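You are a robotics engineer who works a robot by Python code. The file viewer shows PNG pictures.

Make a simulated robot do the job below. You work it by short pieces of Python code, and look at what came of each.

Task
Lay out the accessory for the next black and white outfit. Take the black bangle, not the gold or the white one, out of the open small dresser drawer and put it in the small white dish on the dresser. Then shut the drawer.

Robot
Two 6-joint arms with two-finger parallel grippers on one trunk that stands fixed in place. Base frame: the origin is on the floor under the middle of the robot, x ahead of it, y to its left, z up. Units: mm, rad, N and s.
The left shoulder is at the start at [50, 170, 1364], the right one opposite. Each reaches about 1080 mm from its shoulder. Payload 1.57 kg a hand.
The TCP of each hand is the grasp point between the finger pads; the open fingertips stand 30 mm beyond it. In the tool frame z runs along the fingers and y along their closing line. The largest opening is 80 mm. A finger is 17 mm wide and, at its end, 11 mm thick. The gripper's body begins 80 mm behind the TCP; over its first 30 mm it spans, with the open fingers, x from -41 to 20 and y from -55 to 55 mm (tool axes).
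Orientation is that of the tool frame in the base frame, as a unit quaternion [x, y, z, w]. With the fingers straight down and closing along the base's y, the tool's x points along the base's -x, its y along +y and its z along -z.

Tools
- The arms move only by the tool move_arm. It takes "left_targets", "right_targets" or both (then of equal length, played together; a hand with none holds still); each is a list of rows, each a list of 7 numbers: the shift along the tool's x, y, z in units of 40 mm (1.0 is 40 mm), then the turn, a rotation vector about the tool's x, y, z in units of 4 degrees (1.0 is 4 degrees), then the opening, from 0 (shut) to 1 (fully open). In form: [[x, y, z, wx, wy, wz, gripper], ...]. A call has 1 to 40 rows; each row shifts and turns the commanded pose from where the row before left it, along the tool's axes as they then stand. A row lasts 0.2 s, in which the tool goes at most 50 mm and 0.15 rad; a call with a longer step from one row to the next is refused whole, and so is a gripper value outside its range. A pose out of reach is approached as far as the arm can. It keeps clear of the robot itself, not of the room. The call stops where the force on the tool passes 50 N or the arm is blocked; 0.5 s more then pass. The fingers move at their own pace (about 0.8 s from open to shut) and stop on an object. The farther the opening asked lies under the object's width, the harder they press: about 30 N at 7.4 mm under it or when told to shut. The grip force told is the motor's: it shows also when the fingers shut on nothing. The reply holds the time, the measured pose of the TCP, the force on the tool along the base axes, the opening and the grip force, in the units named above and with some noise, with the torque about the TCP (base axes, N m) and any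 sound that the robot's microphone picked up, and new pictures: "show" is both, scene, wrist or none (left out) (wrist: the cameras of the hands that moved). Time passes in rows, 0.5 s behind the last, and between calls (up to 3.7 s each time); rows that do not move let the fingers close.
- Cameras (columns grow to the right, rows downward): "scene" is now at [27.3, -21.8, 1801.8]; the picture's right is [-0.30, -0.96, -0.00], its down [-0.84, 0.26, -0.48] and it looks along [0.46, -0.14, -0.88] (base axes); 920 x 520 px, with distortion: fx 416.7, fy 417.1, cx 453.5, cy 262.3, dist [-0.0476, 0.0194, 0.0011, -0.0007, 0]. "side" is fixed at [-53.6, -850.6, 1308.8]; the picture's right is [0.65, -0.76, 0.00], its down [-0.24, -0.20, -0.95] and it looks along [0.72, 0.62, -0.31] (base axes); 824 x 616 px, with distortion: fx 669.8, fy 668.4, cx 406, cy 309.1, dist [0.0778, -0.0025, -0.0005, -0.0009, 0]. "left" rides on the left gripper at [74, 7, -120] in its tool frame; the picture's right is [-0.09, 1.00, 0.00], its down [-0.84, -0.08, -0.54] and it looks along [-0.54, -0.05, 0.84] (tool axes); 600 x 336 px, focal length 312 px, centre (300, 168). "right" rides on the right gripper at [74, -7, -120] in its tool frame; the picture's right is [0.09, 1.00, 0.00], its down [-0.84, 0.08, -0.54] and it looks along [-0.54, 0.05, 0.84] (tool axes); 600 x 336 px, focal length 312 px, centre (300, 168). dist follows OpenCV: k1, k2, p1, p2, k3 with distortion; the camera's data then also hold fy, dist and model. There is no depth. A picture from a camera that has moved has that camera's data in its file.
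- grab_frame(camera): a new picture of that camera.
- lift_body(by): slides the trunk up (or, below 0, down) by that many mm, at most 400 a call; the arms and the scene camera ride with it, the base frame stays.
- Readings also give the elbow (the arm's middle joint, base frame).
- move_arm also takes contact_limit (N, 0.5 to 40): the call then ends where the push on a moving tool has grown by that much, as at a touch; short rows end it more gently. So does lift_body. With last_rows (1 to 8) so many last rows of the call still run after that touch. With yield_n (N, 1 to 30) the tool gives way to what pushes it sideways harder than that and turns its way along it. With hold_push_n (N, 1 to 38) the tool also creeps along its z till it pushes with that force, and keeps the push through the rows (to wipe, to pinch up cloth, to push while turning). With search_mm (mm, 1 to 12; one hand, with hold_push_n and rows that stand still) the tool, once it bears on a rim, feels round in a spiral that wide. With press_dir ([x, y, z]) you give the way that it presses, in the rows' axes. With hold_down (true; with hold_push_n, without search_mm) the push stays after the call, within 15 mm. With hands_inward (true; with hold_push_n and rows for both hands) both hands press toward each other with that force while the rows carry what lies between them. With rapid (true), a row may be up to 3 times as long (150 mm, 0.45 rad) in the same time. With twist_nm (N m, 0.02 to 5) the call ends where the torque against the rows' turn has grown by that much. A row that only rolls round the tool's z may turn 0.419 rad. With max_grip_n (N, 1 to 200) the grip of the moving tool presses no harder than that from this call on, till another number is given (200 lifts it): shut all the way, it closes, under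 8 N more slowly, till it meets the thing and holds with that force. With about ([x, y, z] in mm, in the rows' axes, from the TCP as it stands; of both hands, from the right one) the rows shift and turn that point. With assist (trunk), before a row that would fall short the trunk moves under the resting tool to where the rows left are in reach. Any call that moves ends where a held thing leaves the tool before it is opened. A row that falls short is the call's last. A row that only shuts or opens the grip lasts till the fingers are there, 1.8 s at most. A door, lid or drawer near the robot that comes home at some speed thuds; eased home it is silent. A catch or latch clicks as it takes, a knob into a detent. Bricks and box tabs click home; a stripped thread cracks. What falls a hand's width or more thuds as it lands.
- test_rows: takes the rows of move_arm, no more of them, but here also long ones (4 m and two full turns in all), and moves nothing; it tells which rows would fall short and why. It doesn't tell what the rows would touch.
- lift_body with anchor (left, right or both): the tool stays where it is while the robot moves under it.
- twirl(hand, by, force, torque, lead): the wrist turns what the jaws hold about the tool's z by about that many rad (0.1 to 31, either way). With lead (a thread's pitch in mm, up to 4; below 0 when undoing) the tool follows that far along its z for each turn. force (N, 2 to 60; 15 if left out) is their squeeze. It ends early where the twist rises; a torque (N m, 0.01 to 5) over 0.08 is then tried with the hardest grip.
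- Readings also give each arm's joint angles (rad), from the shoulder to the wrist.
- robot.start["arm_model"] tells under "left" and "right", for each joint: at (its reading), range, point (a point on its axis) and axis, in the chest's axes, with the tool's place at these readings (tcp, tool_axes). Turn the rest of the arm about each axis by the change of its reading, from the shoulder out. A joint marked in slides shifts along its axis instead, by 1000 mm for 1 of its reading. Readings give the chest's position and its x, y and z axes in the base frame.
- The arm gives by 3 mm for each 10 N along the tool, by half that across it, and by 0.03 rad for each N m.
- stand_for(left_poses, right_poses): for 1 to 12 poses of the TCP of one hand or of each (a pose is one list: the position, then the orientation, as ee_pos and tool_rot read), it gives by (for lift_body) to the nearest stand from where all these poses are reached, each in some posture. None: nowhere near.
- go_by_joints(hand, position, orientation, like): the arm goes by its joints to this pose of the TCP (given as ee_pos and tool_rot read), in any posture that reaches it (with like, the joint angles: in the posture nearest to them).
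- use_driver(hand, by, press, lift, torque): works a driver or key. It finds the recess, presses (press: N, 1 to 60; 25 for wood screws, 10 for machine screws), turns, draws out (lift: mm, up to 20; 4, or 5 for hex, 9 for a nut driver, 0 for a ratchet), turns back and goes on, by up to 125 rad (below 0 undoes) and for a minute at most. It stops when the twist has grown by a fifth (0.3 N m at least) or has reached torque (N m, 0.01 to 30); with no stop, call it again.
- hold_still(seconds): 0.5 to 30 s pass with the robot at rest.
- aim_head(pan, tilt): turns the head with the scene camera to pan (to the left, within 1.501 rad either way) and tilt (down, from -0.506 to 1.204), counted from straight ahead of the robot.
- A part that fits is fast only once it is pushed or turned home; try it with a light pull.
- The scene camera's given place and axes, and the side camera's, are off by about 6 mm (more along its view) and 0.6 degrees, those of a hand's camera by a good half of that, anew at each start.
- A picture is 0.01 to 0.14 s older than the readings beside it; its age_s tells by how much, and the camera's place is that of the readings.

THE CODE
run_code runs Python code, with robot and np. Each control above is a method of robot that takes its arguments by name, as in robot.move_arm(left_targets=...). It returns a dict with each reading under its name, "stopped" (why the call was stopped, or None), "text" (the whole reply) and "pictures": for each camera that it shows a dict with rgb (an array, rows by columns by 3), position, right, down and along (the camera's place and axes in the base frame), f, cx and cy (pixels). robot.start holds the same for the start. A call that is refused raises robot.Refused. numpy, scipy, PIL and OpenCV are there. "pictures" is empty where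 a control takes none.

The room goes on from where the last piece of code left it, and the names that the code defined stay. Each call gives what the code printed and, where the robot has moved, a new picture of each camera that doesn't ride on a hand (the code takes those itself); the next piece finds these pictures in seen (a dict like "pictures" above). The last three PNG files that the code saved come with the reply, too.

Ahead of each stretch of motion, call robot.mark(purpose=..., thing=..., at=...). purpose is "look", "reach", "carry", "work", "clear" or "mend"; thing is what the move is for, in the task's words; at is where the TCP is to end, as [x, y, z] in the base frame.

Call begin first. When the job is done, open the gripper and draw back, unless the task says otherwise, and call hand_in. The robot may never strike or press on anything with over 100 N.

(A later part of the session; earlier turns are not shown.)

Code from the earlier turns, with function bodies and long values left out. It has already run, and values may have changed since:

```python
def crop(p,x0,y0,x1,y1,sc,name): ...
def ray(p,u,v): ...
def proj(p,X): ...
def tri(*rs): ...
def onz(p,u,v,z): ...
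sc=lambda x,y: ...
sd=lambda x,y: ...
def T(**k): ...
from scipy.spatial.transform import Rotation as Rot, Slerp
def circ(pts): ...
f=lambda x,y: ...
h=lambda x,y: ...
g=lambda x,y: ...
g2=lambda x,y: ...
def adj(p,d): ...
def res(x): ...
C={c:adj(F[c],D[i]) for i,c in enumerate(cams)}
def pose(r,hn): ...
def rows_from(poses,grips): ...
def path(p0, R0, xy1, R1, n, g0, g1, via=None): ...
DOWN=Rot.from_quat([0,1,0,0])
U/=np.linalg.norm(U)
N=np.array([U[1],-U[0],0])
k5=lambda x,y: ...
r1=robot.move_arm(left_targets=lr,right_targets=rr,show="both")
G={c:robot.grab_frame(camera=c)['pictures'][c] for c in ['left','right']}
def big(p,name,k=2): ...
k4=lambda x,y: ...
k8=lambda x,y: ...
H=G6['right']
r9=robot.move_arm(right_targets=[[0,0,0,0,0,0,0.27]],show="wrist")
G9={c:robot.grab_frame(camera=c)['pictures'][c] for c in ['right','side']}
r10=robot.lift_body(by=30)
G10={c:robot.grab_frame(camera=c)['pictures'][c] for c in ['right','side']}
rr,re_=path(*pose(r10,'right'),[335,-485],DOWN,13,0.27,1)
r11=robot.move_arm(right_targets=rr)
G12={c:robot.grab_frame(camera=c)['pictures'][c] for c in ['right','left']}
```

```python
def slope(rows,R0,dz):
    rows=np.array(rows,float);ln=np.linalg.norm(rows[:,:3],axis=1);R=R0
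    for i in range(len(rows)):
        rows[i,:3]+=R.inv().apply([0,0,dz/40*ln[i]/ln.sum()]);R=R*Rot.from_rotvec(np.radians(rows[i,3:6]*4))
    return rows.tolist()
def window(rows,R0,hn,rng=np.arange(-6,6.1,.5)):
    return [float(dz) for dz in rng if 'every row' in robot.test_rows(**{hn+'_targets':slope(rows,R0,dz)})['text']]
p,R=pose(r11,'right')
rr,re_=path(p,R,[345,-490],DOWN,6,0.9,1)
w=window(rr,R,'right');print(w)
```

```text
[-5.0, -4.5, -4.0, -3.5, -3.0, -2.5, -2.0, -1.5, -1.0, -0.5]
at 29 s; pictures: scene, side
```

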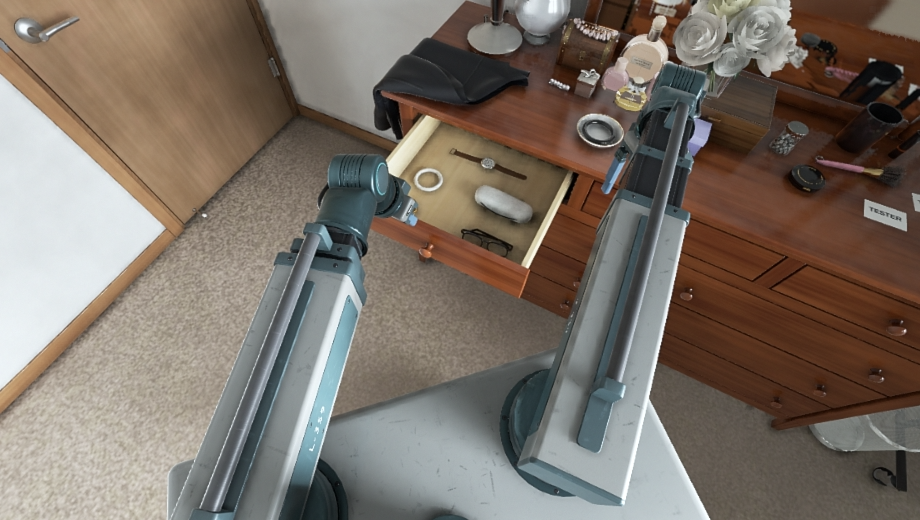

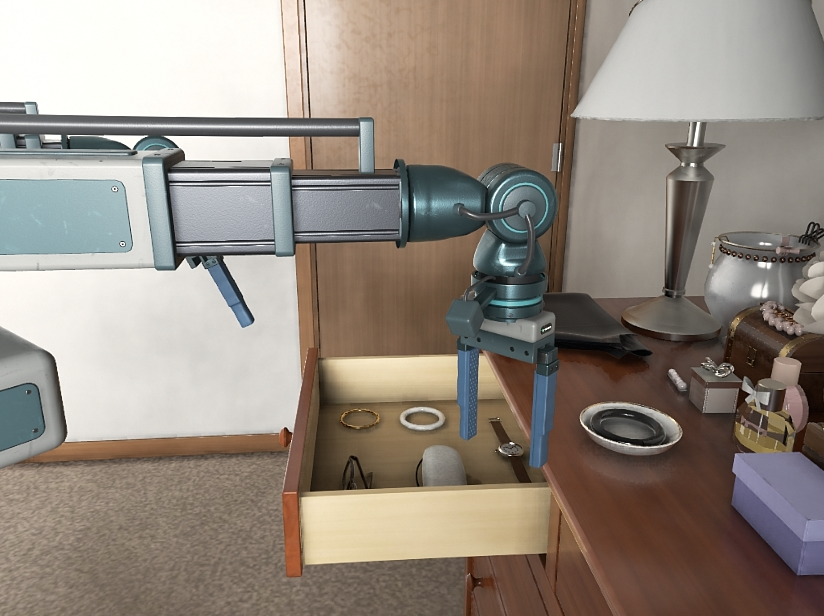

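```python
rr2=np.array(slope(rr,R,-1.0));rr2[0,:3]+=R.inv().apply([0,0,-1.7/40]);rr2=rr2.tolist()
T(right_targets=rr2)
robot.mark(purpose="clear",thing="black bangle",at=[345,-490,995])
r11b=robot.move_arm(right_targets=rr2);print(r11b['text'])
if np.linalg.norm(np.array(r11b['right_ee_pos'])[:2]-[345,-490])<25:
    robot.mark(purpose="reach",thing="drawer",at=[479,-75,827])
    r12=robot.lift_body(by=827-r11b['left_ee_pos'][2]);print(r12['text'])
G13={c:robot.grab_frame(camera=c)['pictures'][c] for c in ['right','left']}
big(G13['right'],'a.png');big(G13['left'],'b.png')
```

```text
every row is in reach
t: 30.6
left_ee_pos: [478.9, -74.9, 1015.0]
left_tool_rot: [0.377, 0.903, -0.079, 0.19]
left_ft_force: [-0.4, 0.5, 0.8]
left_moment: [-0.07, -0.06, -0.05]
left_opening: 0.0
left_grasp_force: 21.0
left_joint angles: [-0.463, 0.0, 0.003, 0.003, 0.141, -1.178, -0.356]
left_elbow: [326.7, 34.3, 1217.7]
right_ee_pos: [344.2, -491.0, 996.3]
right_tool_rot: [0.001, 1.0, -0.004, -0.002]
right_ft_force: [-0.4, 0.5, -0.1]
right_moment: [0.02, 0.0, -0.03]
right_opening: 79.5
right_grasp_force: 0.1
right_joint angles: [0.824, 0.0, 0.017, 0.017, -0.009, -1.569, -0.822]
right_elbow: [276.7, -414.8, 1216.2]
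right joints allow a turn about the tool's z of: [0.0, 0.0]
trunk travel left (down, up): [-722.0, 248.0]
chest position: [0.2, -0.9, 1215.6]
chest axes: [[1.0, 0.0, -0.0006], [0.0, 1.0, 0.0008], [0.0006, -0.0008, 1.0]]
head pan, tilt: [-0.3, 1.065]
t: 33.3
left_ee_pos: [477.9, -75.1, 826.7]
left_tool_rot: [0.376, 0.903, -0.079, 0.191]
left_ft_force: [-0.1, -0.6, 0.6]
left_moment: [-0.01, 0.0, -0.02]
left_opening: 0.0
left_grasp_force: 21.9
left_joint angles: [-0.463, 0.0, 0.003, 0.003, 0.143, -1.176, -0.356]
left_elbow: [327.0, 33.4, 1030.8]
right_ee_pos: [345.7, -490.1, 807.6]
right_tool_rot: [0.001, 1.0, -0.004, -0.002]
right_ft_force: [0.4, -0.8, -0.3]
right_moment: [-0.02, -0.04, 0.01]
right_opening: 79.5
right_grasp_force: 0.1
right_joint angles: [0.824, 0.0, 0.017, 0.017, -0.009, -1.569, -0.822]
right_elbow: [277.0, -415.5, 1029.8]
trunk travel left (down, up): [-534.0, 436.0]
chest position: [0.5, -1.4, 1029.1]
chest axes: [[1.0, 0.0, -0.0006], [0.0, 1.0, 0.0007], [0.0006, -0.0007, 1.0]]
head pan, tilt: [-0.3, 1.065]
at 33 s; pictures: scene, side, a.png, b.png
```

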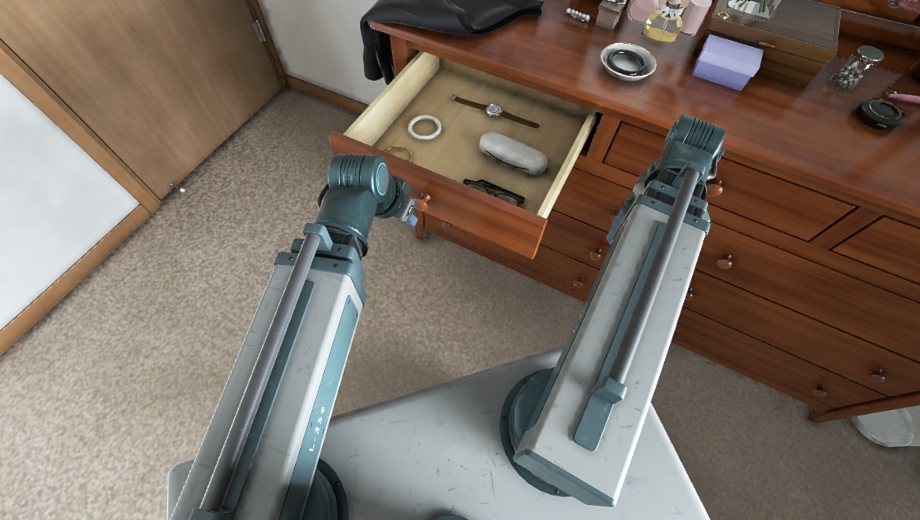

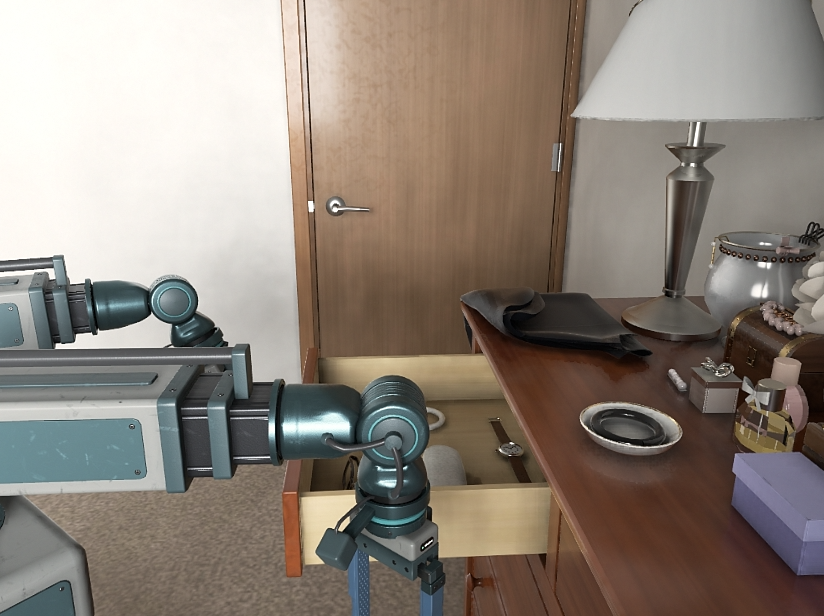

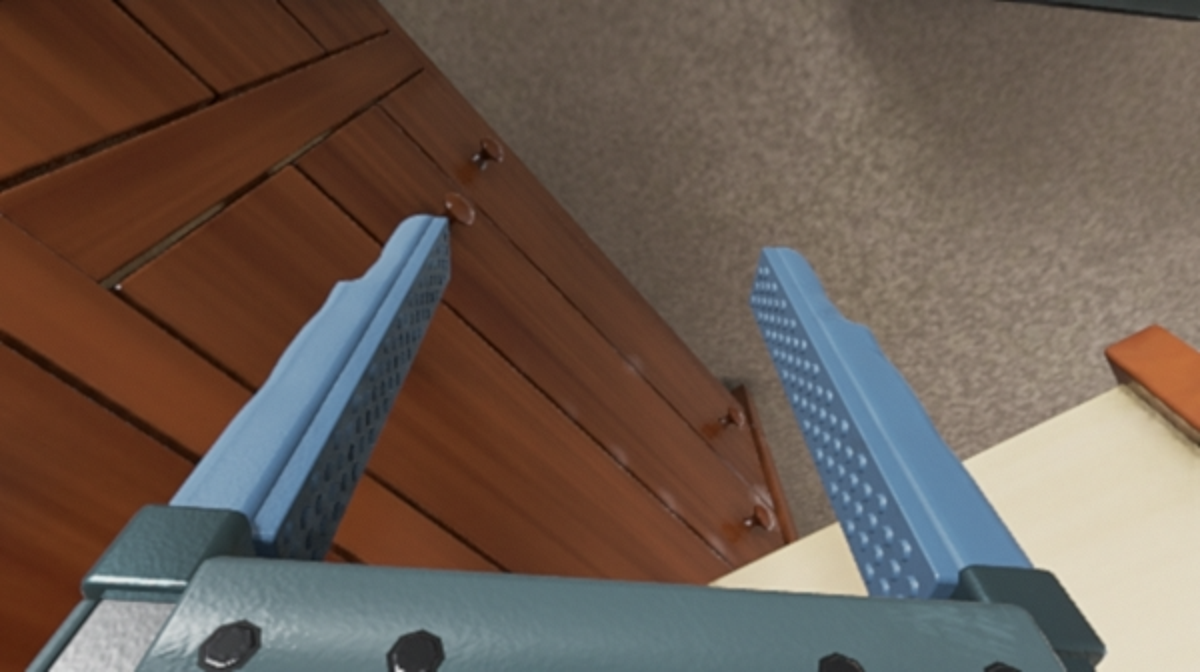

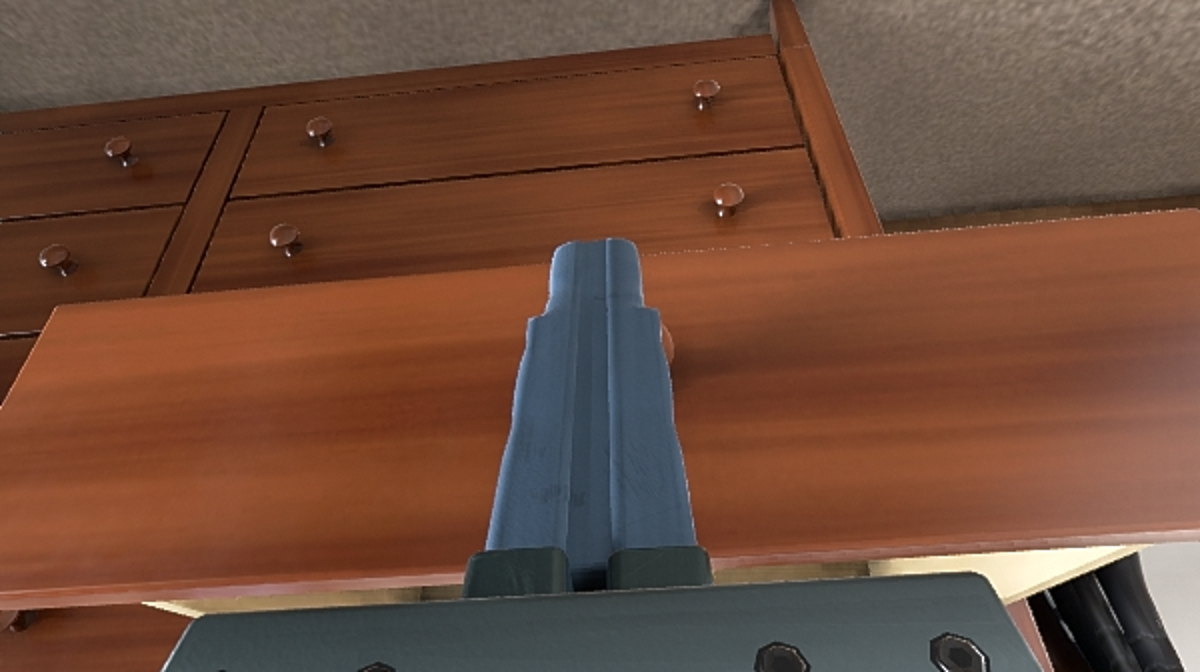

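```python
L1=r1['pictures']['left'];L2=G['left'];L3=G12['left'];L4=G13['left']
kn=tri(ray(L2,*h(614,227)),ray(L3,*h(601,21)),ray(C['side'],*sd(72,321)),ray(C['right'],*h(1035,303)))
k2=tri(ray(L1,*h(150,283)),ray(L2,*h(28,546)),ray(L3,*h(94,403)),ray(C['right'],*h(302,57)))
print(kn,k2)
# direction of the dresser front from its top edge and the drawer's front
for c,a,b,z in [(L3,(119,191),(1106,96),863),(L3,(0,523),(1030,441),905),(L2,(103,215),(1128,121),744),(H,(792,0),(1200,672),912),(C['right'],(130,0),(752,588),912)]:
    a=onz(c,*h(*a),z);b=onz(c,*h(*b),z);d=b-a;print(np.degrees(np.arctan2(d[1],d[0])).round(2),a.round(),b.round())
print('travel',(k2[0]-kn[0])@N,(k2[0]-kn[0])@U)
pl,Rl=pose(r12,'left');edge=pl+Rl.apply([-8.5,0,30])
print('knob from the leading edge n,u,z',(kn[0]-edge)@N,(kn[0]-edge)@U,(kn[0]-edge)[2])
```

```text
(array([ 518.2, -110.6,  803.3]), [0.9, 1.5, 1.7, 0.8]) (array([ 380.5, -698.2,  803.3]), [0.9, 0.6, 1.2, 1.2])
44.95 [ 366. -294.  863.] [689.  28. 863.]
46.71 [ 351. -763.  905.] [ 960. -117.  905.]
44.84 [ 366. -297.  744.] [693.  29. 744.]
45.74 [ 586. -491.  912.] [ 917. -151.  912.]
43.72 [ 342. -733.  912.] [ 775. -319.  912.]
travel 319.98657634709684 -511.7065965547675
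knob from the leading edge n,u,z 33.676045456618006 3.5632336930622532 0.5967113787096423
at 33 s; pictures: none, as the robot has not moved
```

```python
def line_rows(R,steps,gr):
    gr=np.broadcast_to(gr,len(steps))
    return [[*map(float,R.inv().apply(d)/40),0,0,0,float(g_)] for d,g_ in zip(steps,gr)]
def level(rows,R,hn):
    w0=window(rows[:1],R,hn,np.arange(-4,4.1,.5));rows=np.array(rows,float)
    rows[0,:3]+=R.inv().apply([0,0,np.mean(w0)/40])
    w1=window(rows.tolist(),R,hn);print(w0,w1)
    return slope(rows,R,np.mean(w1))
st=[5,7,7,6,5,5,8,12,15,18]+[20]*10+[16,12,9,6,4]
steps=[N*d+(U*3.5/4 if i<4 else 0) for i,d in enumerate(st)]
rows=level(line_rows(Rl,steps,0),Rl,'left')
robot.mark(purpose="work",thing="drawer",at=(pl+N*350+U*3.5).round().tolist())
r13=robot.move_arm(left_targets=rows);print(r13['text'])
d=np.array(r13['left_ee_pos'])-pl;print(d@N,d@U,d[2])
G14={c:robot.grab_frame(camera=c)['pictures'][c] for c in ['right','left']}
big(G14['right'],'a.png');big(G14['left'],'b.png')
```

```text
[-2.5, -2.0, -1.5, -1.0, -0.5, 0.0, 0.5, 1.0, 1.5, 2.0, 2.5] [-2.5, -2.0, -1.5, -1.0, -0.5, 0.0, 0.5, 1.0, 1.5, 2.0]
t: 38.6
left_ee_pos: [716.2, -310.6, 825.4]
left_tool_rot: [0.376, 0.904, -0.077, 0.188]
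left_ft_force: [-1.2, 3.8, 1.0]
left_moment: [0.1, 0.04, 0.05]
left_opening: 0.0
left_grasp_force: 22.2
left_joint angles: [-0.606, 0.0, 0.168, 0.168, 0.077, -1.168, -0.199]
left_elbow: [570.4, -190.3, 1025.8]
right_ee_pos: [346.0, -490.1, 807.4]
right_tool_rot: [0.001, 1.0, -0.004, -0.002]
right_ft_force: [0.4, -0.3, -0.2]
right_moment: [-0.06, -0.01, -0.01]
right_opening: 79.5
right_grasp_force: 0.0
right_joint angles: [0.824, 0.0, 0.017, 0.017, -0.009, -1.569, -0.822]
right_elbow: [277.0, -415.5, 1029.8]
left joints allow a turn about the tool's z of: [2.793, -3.142]
trunk travel left (down, up): [-534.0, 436.0]
chest position: [0.8, -1.6, 1029.0]
chest axes: [[1.0, 0.0, -0.0008], [0.0, 1.0, 0.0008], [0.0008, -0.0008, 1.0]]
head pan, tilt: [-0.3, 1.065]
335.01780086685807 3.1957944762284063 -1.3000000000000682
at 39 s; pictures: scene, side, a.png, b.png
```

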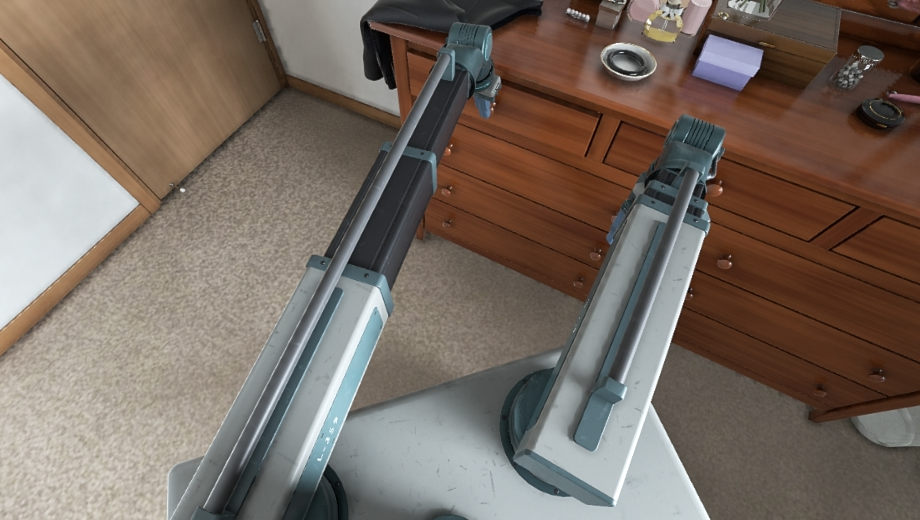

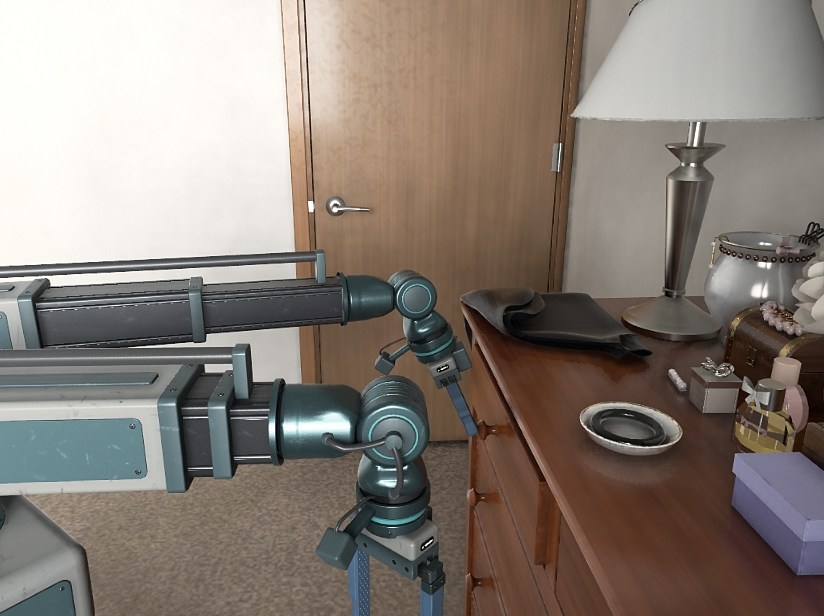

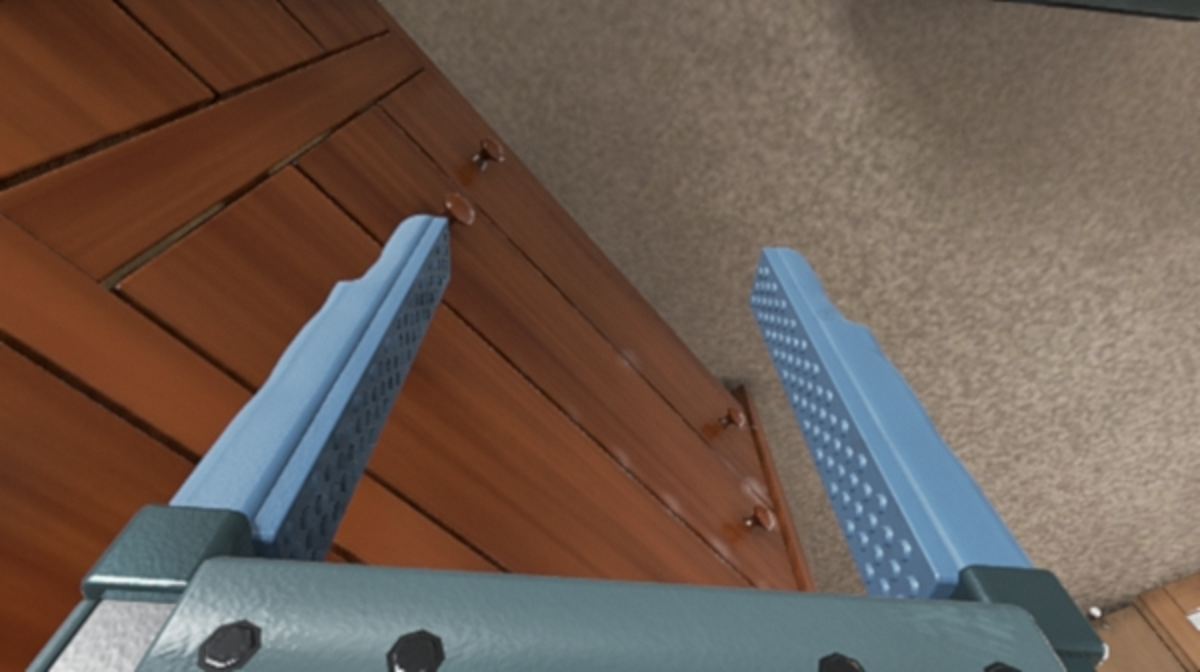

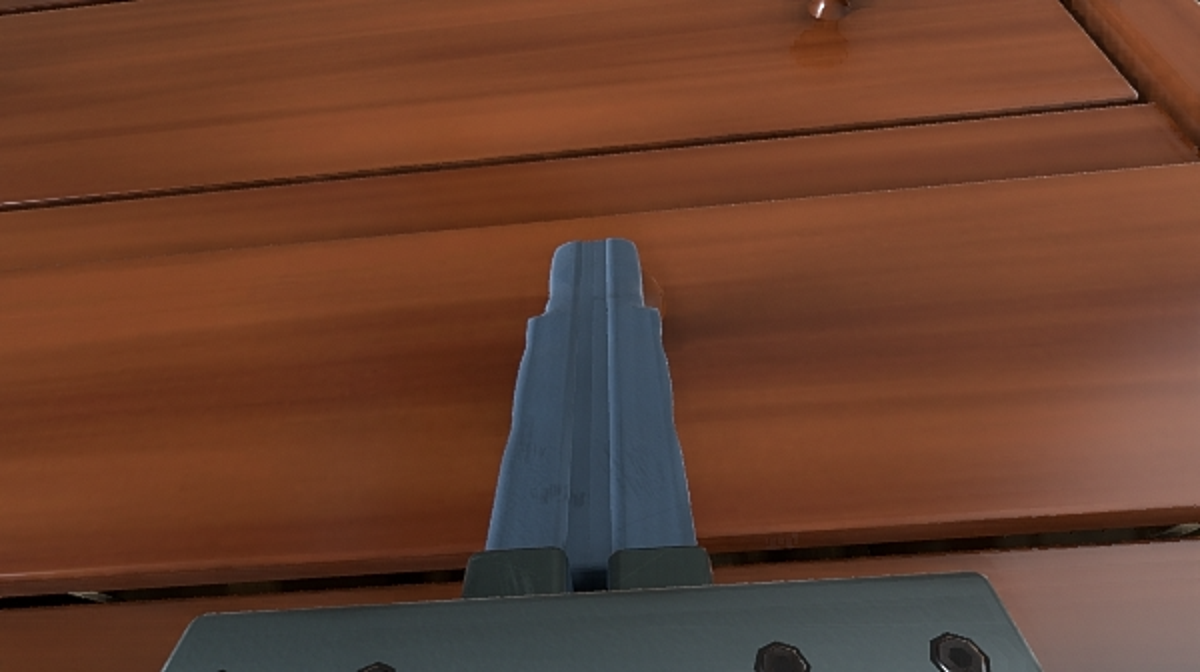

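```python
p2,R2=pose(r13,'left')
rows=level(line_rows(R2,[N*d for d in [3,3,3,3,2,2,2,2,2,2]],0),R2,'left')
robot.mark(purpose="work",thing="drawer",at=(p2+N*17).round().tolist())
r14=robot.move_arm(left_targets=rows,contact_limit=8);print(r14['text'])
d=np.array(r14['left_ee_pos'])-pl;print(d@N,d@U,d[2])
G15={c:robot.grab_frame(camera=c)['pictures'][c] for c in ['side','left','scene']}
big(G15['left'],'a.png');crop(G15['side'],420,330,640,610,4,'b.png');crop(G15['scene'],380,20,700,200,4,'c.png')
```

```text
[-2.5, -2.0, -1.5, -1.0, -0.5, 0.0, 0.5, 1.0, 1.5, 2.0, 2.5] [-2.5, -2.0, -1.5, -1.0, -0.5, 0.0, 0.5, 1.0, 1.5, 2.0, 2.5]
t: 40.7
left_ee_pos: [724.7, -318.8, 825.2]
left_tool_rot: [0.378, 0.904, -0.075, 0.187]
left_ft_force: [-2.7, 2.2, 0.1]
left_moment: [0.07, 0.1, 0.03]
left_opening: 0.0
left_grasp_force: 21.9
left_joint angles: [-0.609, 0.0, 0.173, 0.173, 0.073, -1.171, -0.197]
left_elbow: [580.1, -201.0, 1029.2]
right_ee_pos: [345.9, -490.4, 807.3]
right_tool_rot: [0.001, 1.0, -0.004, -0.002]
right_ft_force: [0.4, 0.1, 0.3]
right_moment: [0.01, -0.04, -0.01]
right_opening: 79.5
right_grasp_force: 0.0
right_joint angles: [0.824, 0.0, 0.017, 0.017, -0.009, -1.569, -0.822]
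right_elbow: [277.0, -415.5, 1029.8]
left joints allow a turn about the tool's z of: [2.793, -3.142]
trunk travel left (down, up): [-534.0, 436.0]
chest position: [0.8, -1.8, 1029.0]
chest axes: [[1.0, -0.0002, -0.0008], [0.0002, 1.0, 0.001], [0.0008, -0.001, 1.0]]
head pan, tilt: [-0.3, 1.065]
heard: thud
stopped in row 8 (left hand): the force on the tool changed by as much as was asked; the commanded pose now lies on the row's line, as far along as the tool got
346.825636455019 3.450782168010225 -1.5
at 41 s; pictures: scene, side, a.png, b.png, c.png
```

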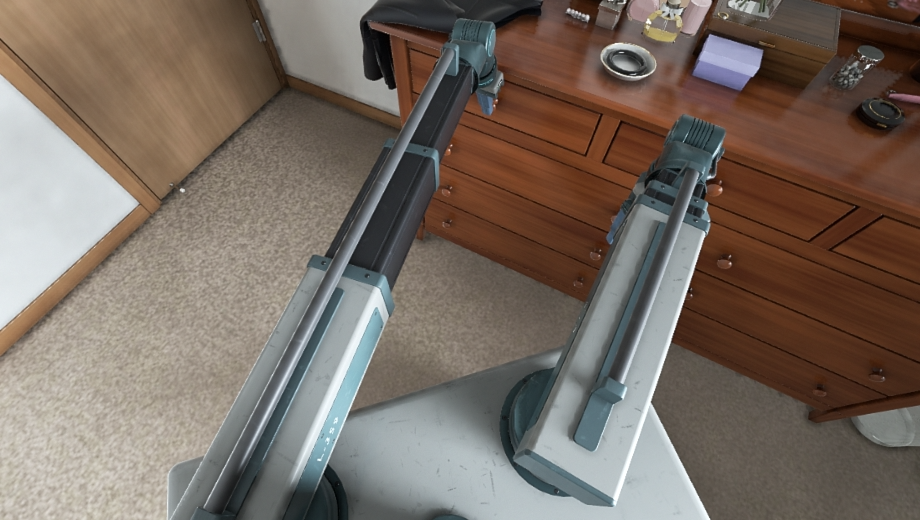

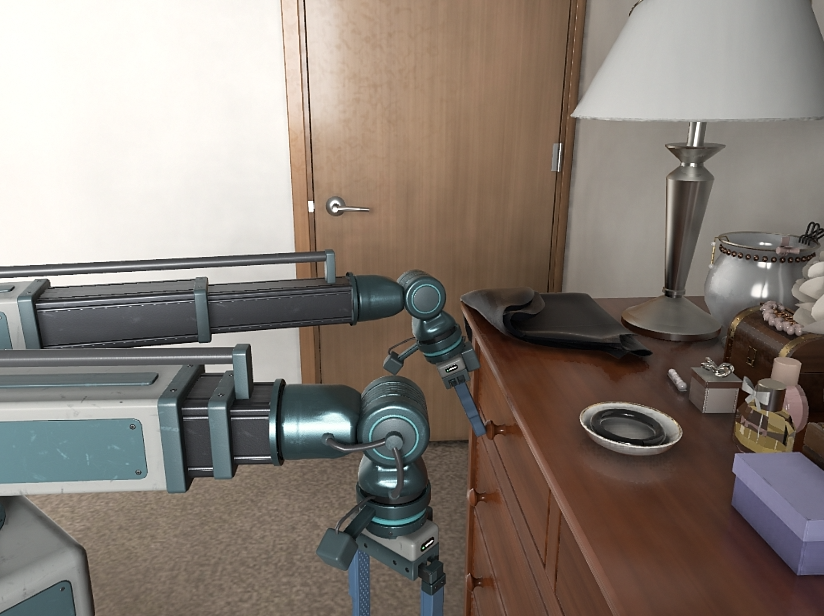

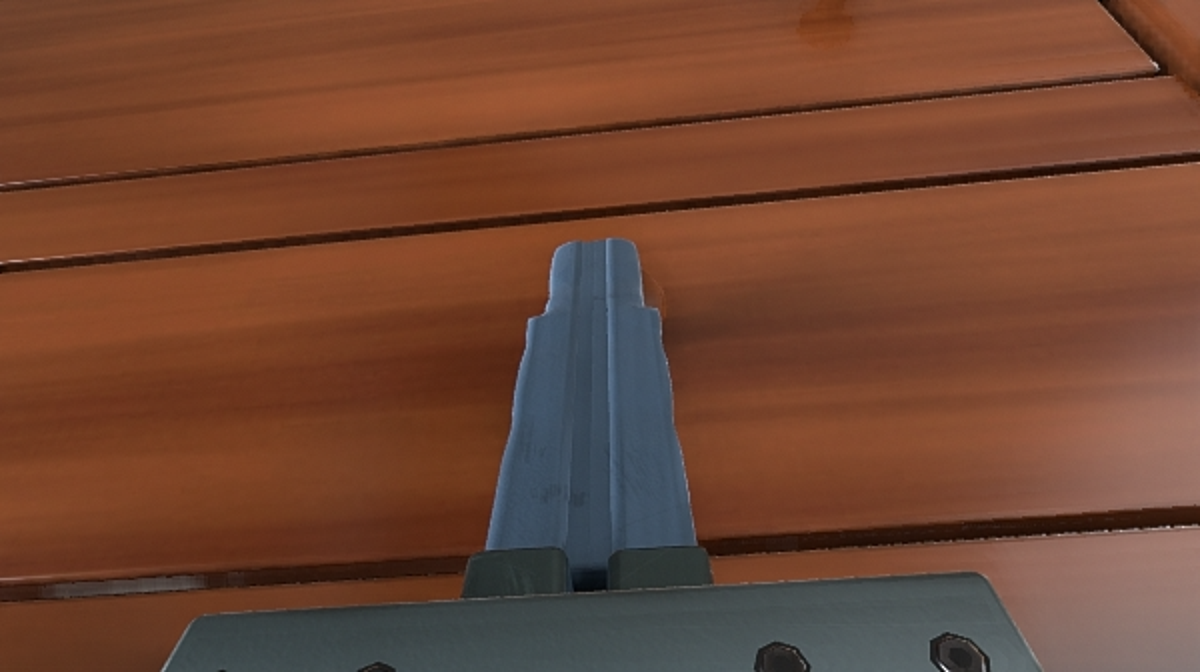

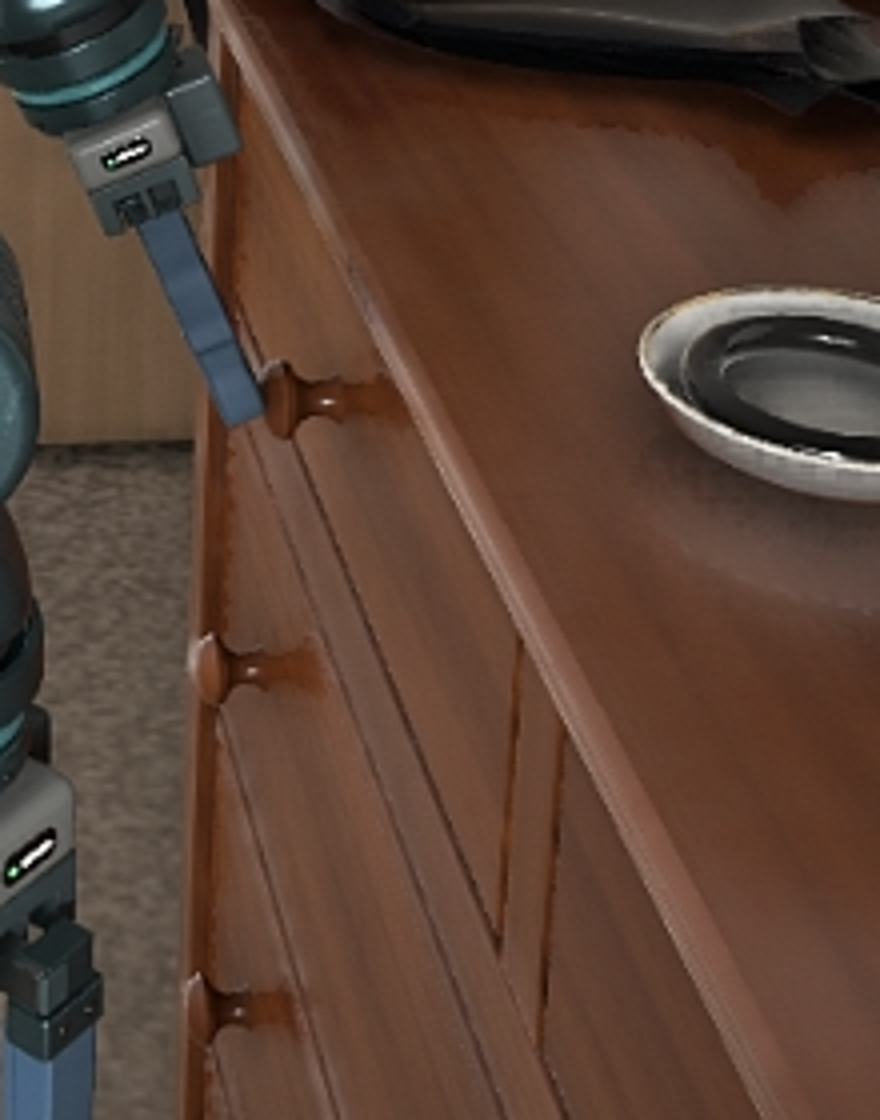

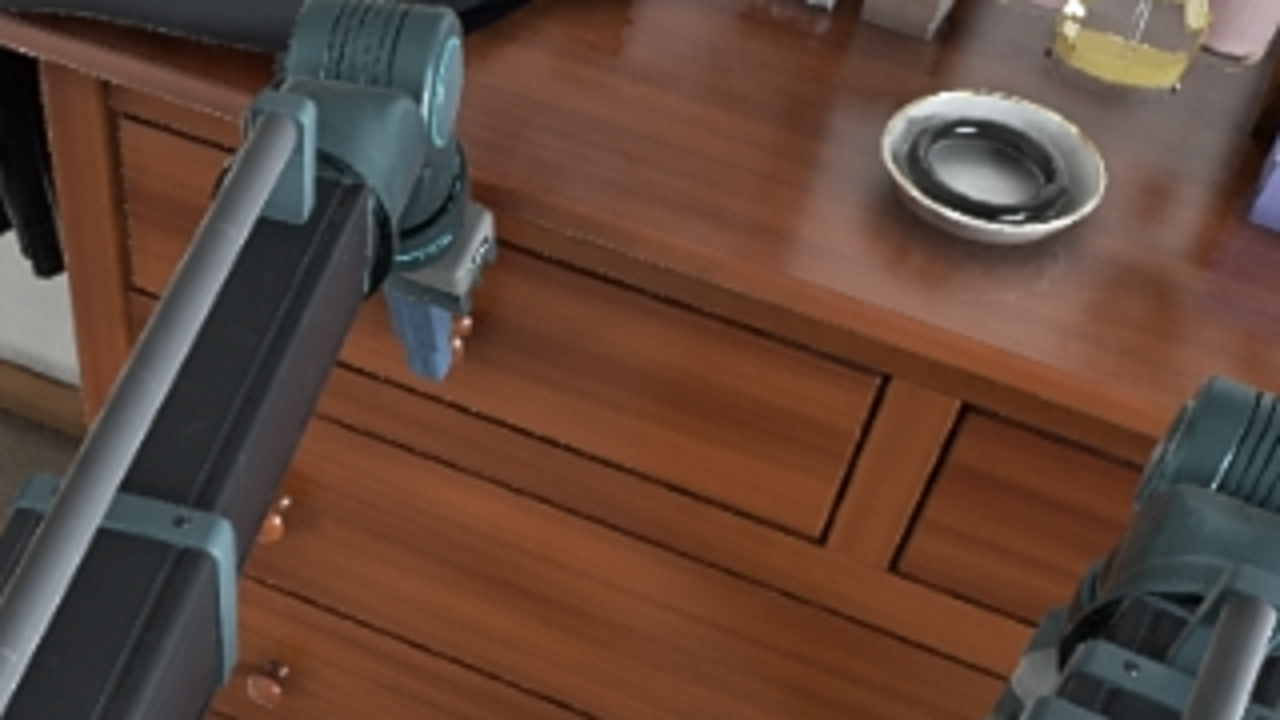

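```python
p3,R3=pose(r14,'left')
st=[6,14,22,28,28,24,18,10]
rows=level(line_rows(R3,[-N*d for d in st],[0,0,.3,.6,.9,1,1,1]),R3,'left')
robot.mark(purpose="clear",thing="drawer",at=(p3-N*sum(st)).round().tolist())
r15=robot.move_arm(left_targets=rows);print(r15['text'])
G16={c:robot.grab_frame(camera=c)['pictures'][c] for c in ['side','left','scene']}
big(G16['left'],'a.png');crop(G16['side'],440,330,720,610,4,'b.png');crop(G16['scene'],380,20,700,200,4,'c.png')
```

```text
[-2.5, -2.0, -1.5, -1.0, -0.5, 0.0, 0.5, 1.0, 1.5, 2.0, 2.5] [-1.5, -1.0, -0.5, 0.0, 0.5, 1.0, 1.5, 2.0, 2.5, 3.0, 3.5]
t: 42.9
left_ee_pos: [619.9, -212.8, 826.4]
left_tool_rot: [0.376, 0.904, -0.078, 0.189]
left_ft_force: [-0.2, 0.8, 0.6]
left_moment: [0.0, 0.02, 0.0]
left_opening: 80.0
left_grasp_force: 0.0
left_joint angles: [-0.564, 0.0, 0.099, 0.099, 0.098, -1.166, -0.244]
left_elbow: [469.0, -94.1, 1028.3]
right_ee_pos: [345.9, -490.1, 807.4]
right_tool_rot: [0.001, 1.0, -0.004, -0.002]
right_ft_force: [-0.7, -0.4, -0.1]
right_moment: [0.02, -0.01, -0.03]
right_opening: 79.5
right_grasp_force: 0.0
right_joint angles: [0.824, 0.0, 0.017, 0.017, -0.009, -1.569, -0.822]
right_elbow: [277.0, -415.5, 1029.8]
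left joints allow a turn about the tool's z of: [2.618, -3.142]
trunk travel left (down, up): [-534.0, 436.0]
chest position: [0.8, -1.7, 1029.0]
chest axes: [[1.0, 0.0, -0.0009], [0.0, 1.0, 0.001], [0.0009, -0.001, 1.0]]
head pan, tilt: [-0.3, 1.065]
at 43 s; pictures: scene, side, a.png, b.png, c.png
```

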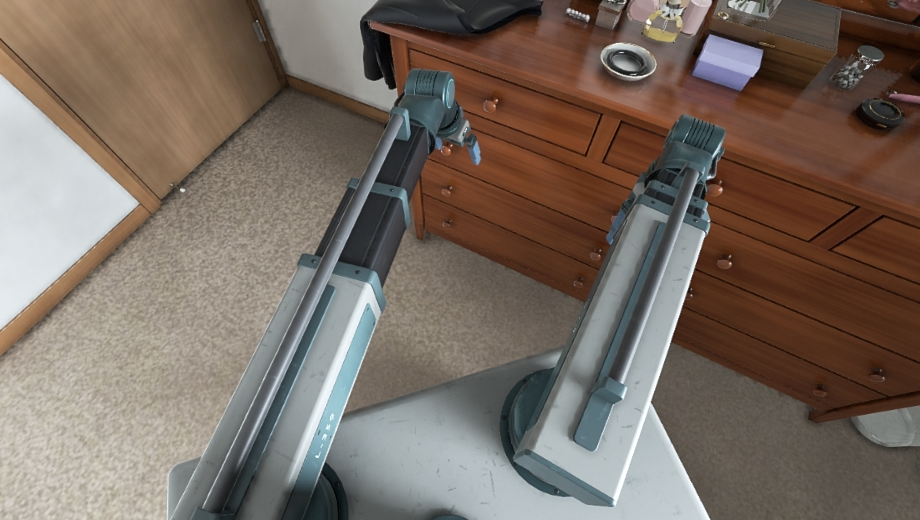

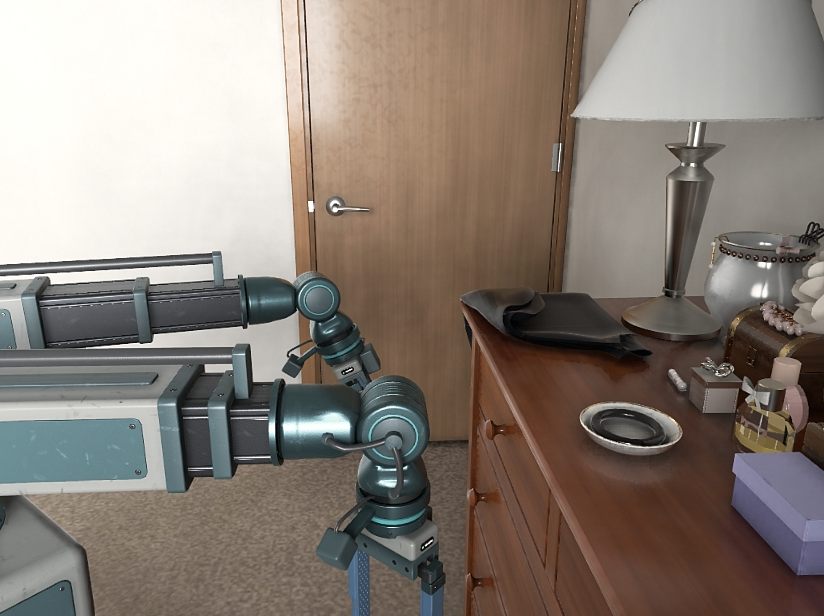

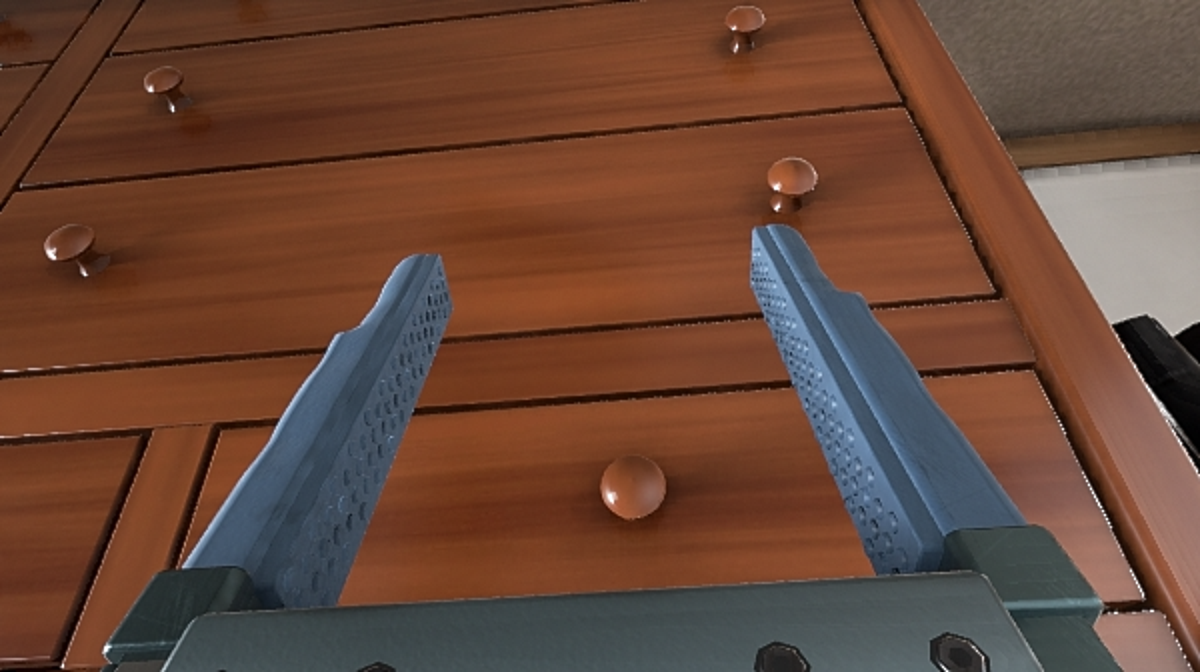

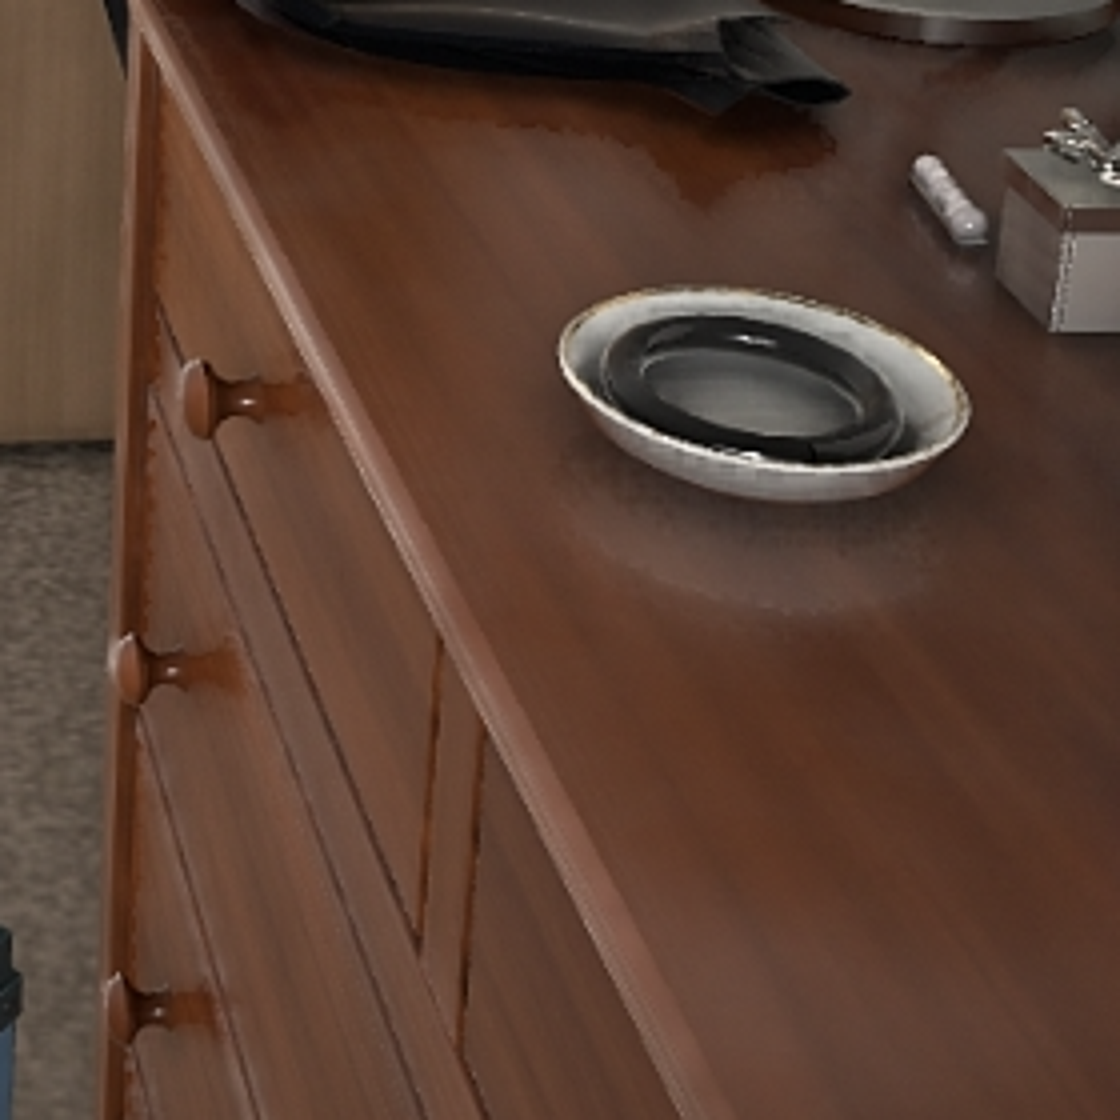

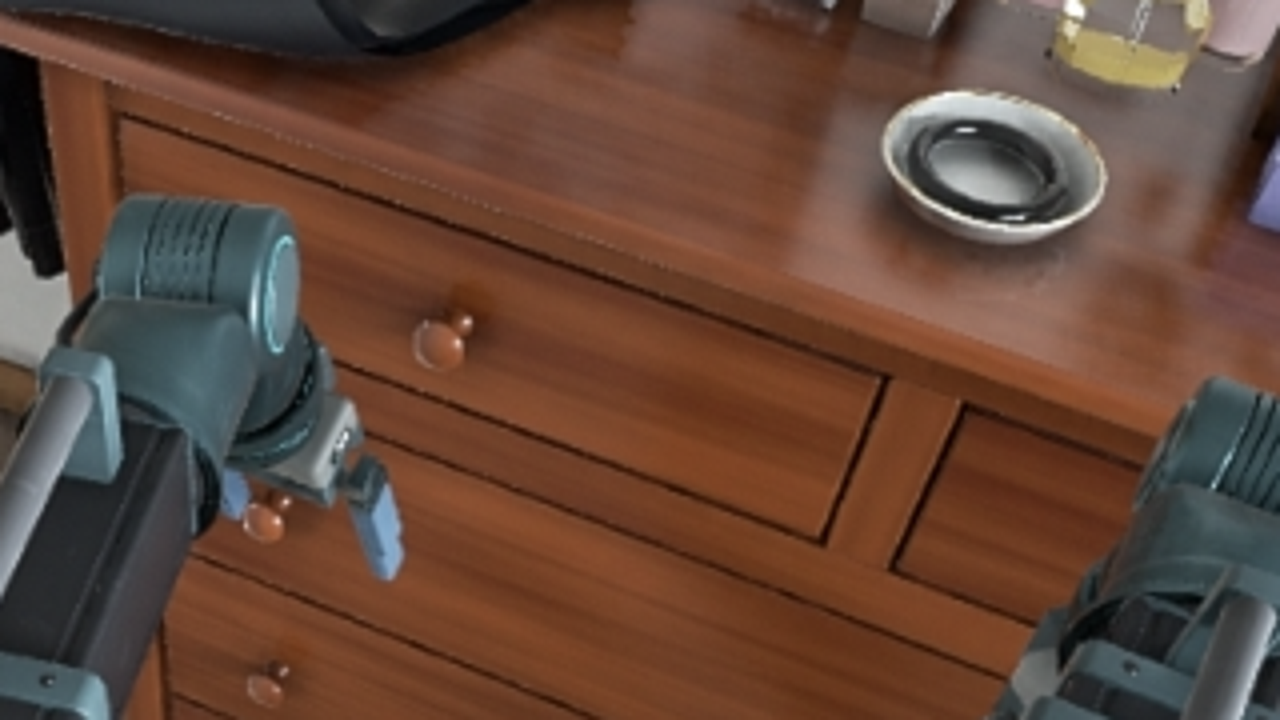

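Request:
hand_in()

```text
Handed in.
```

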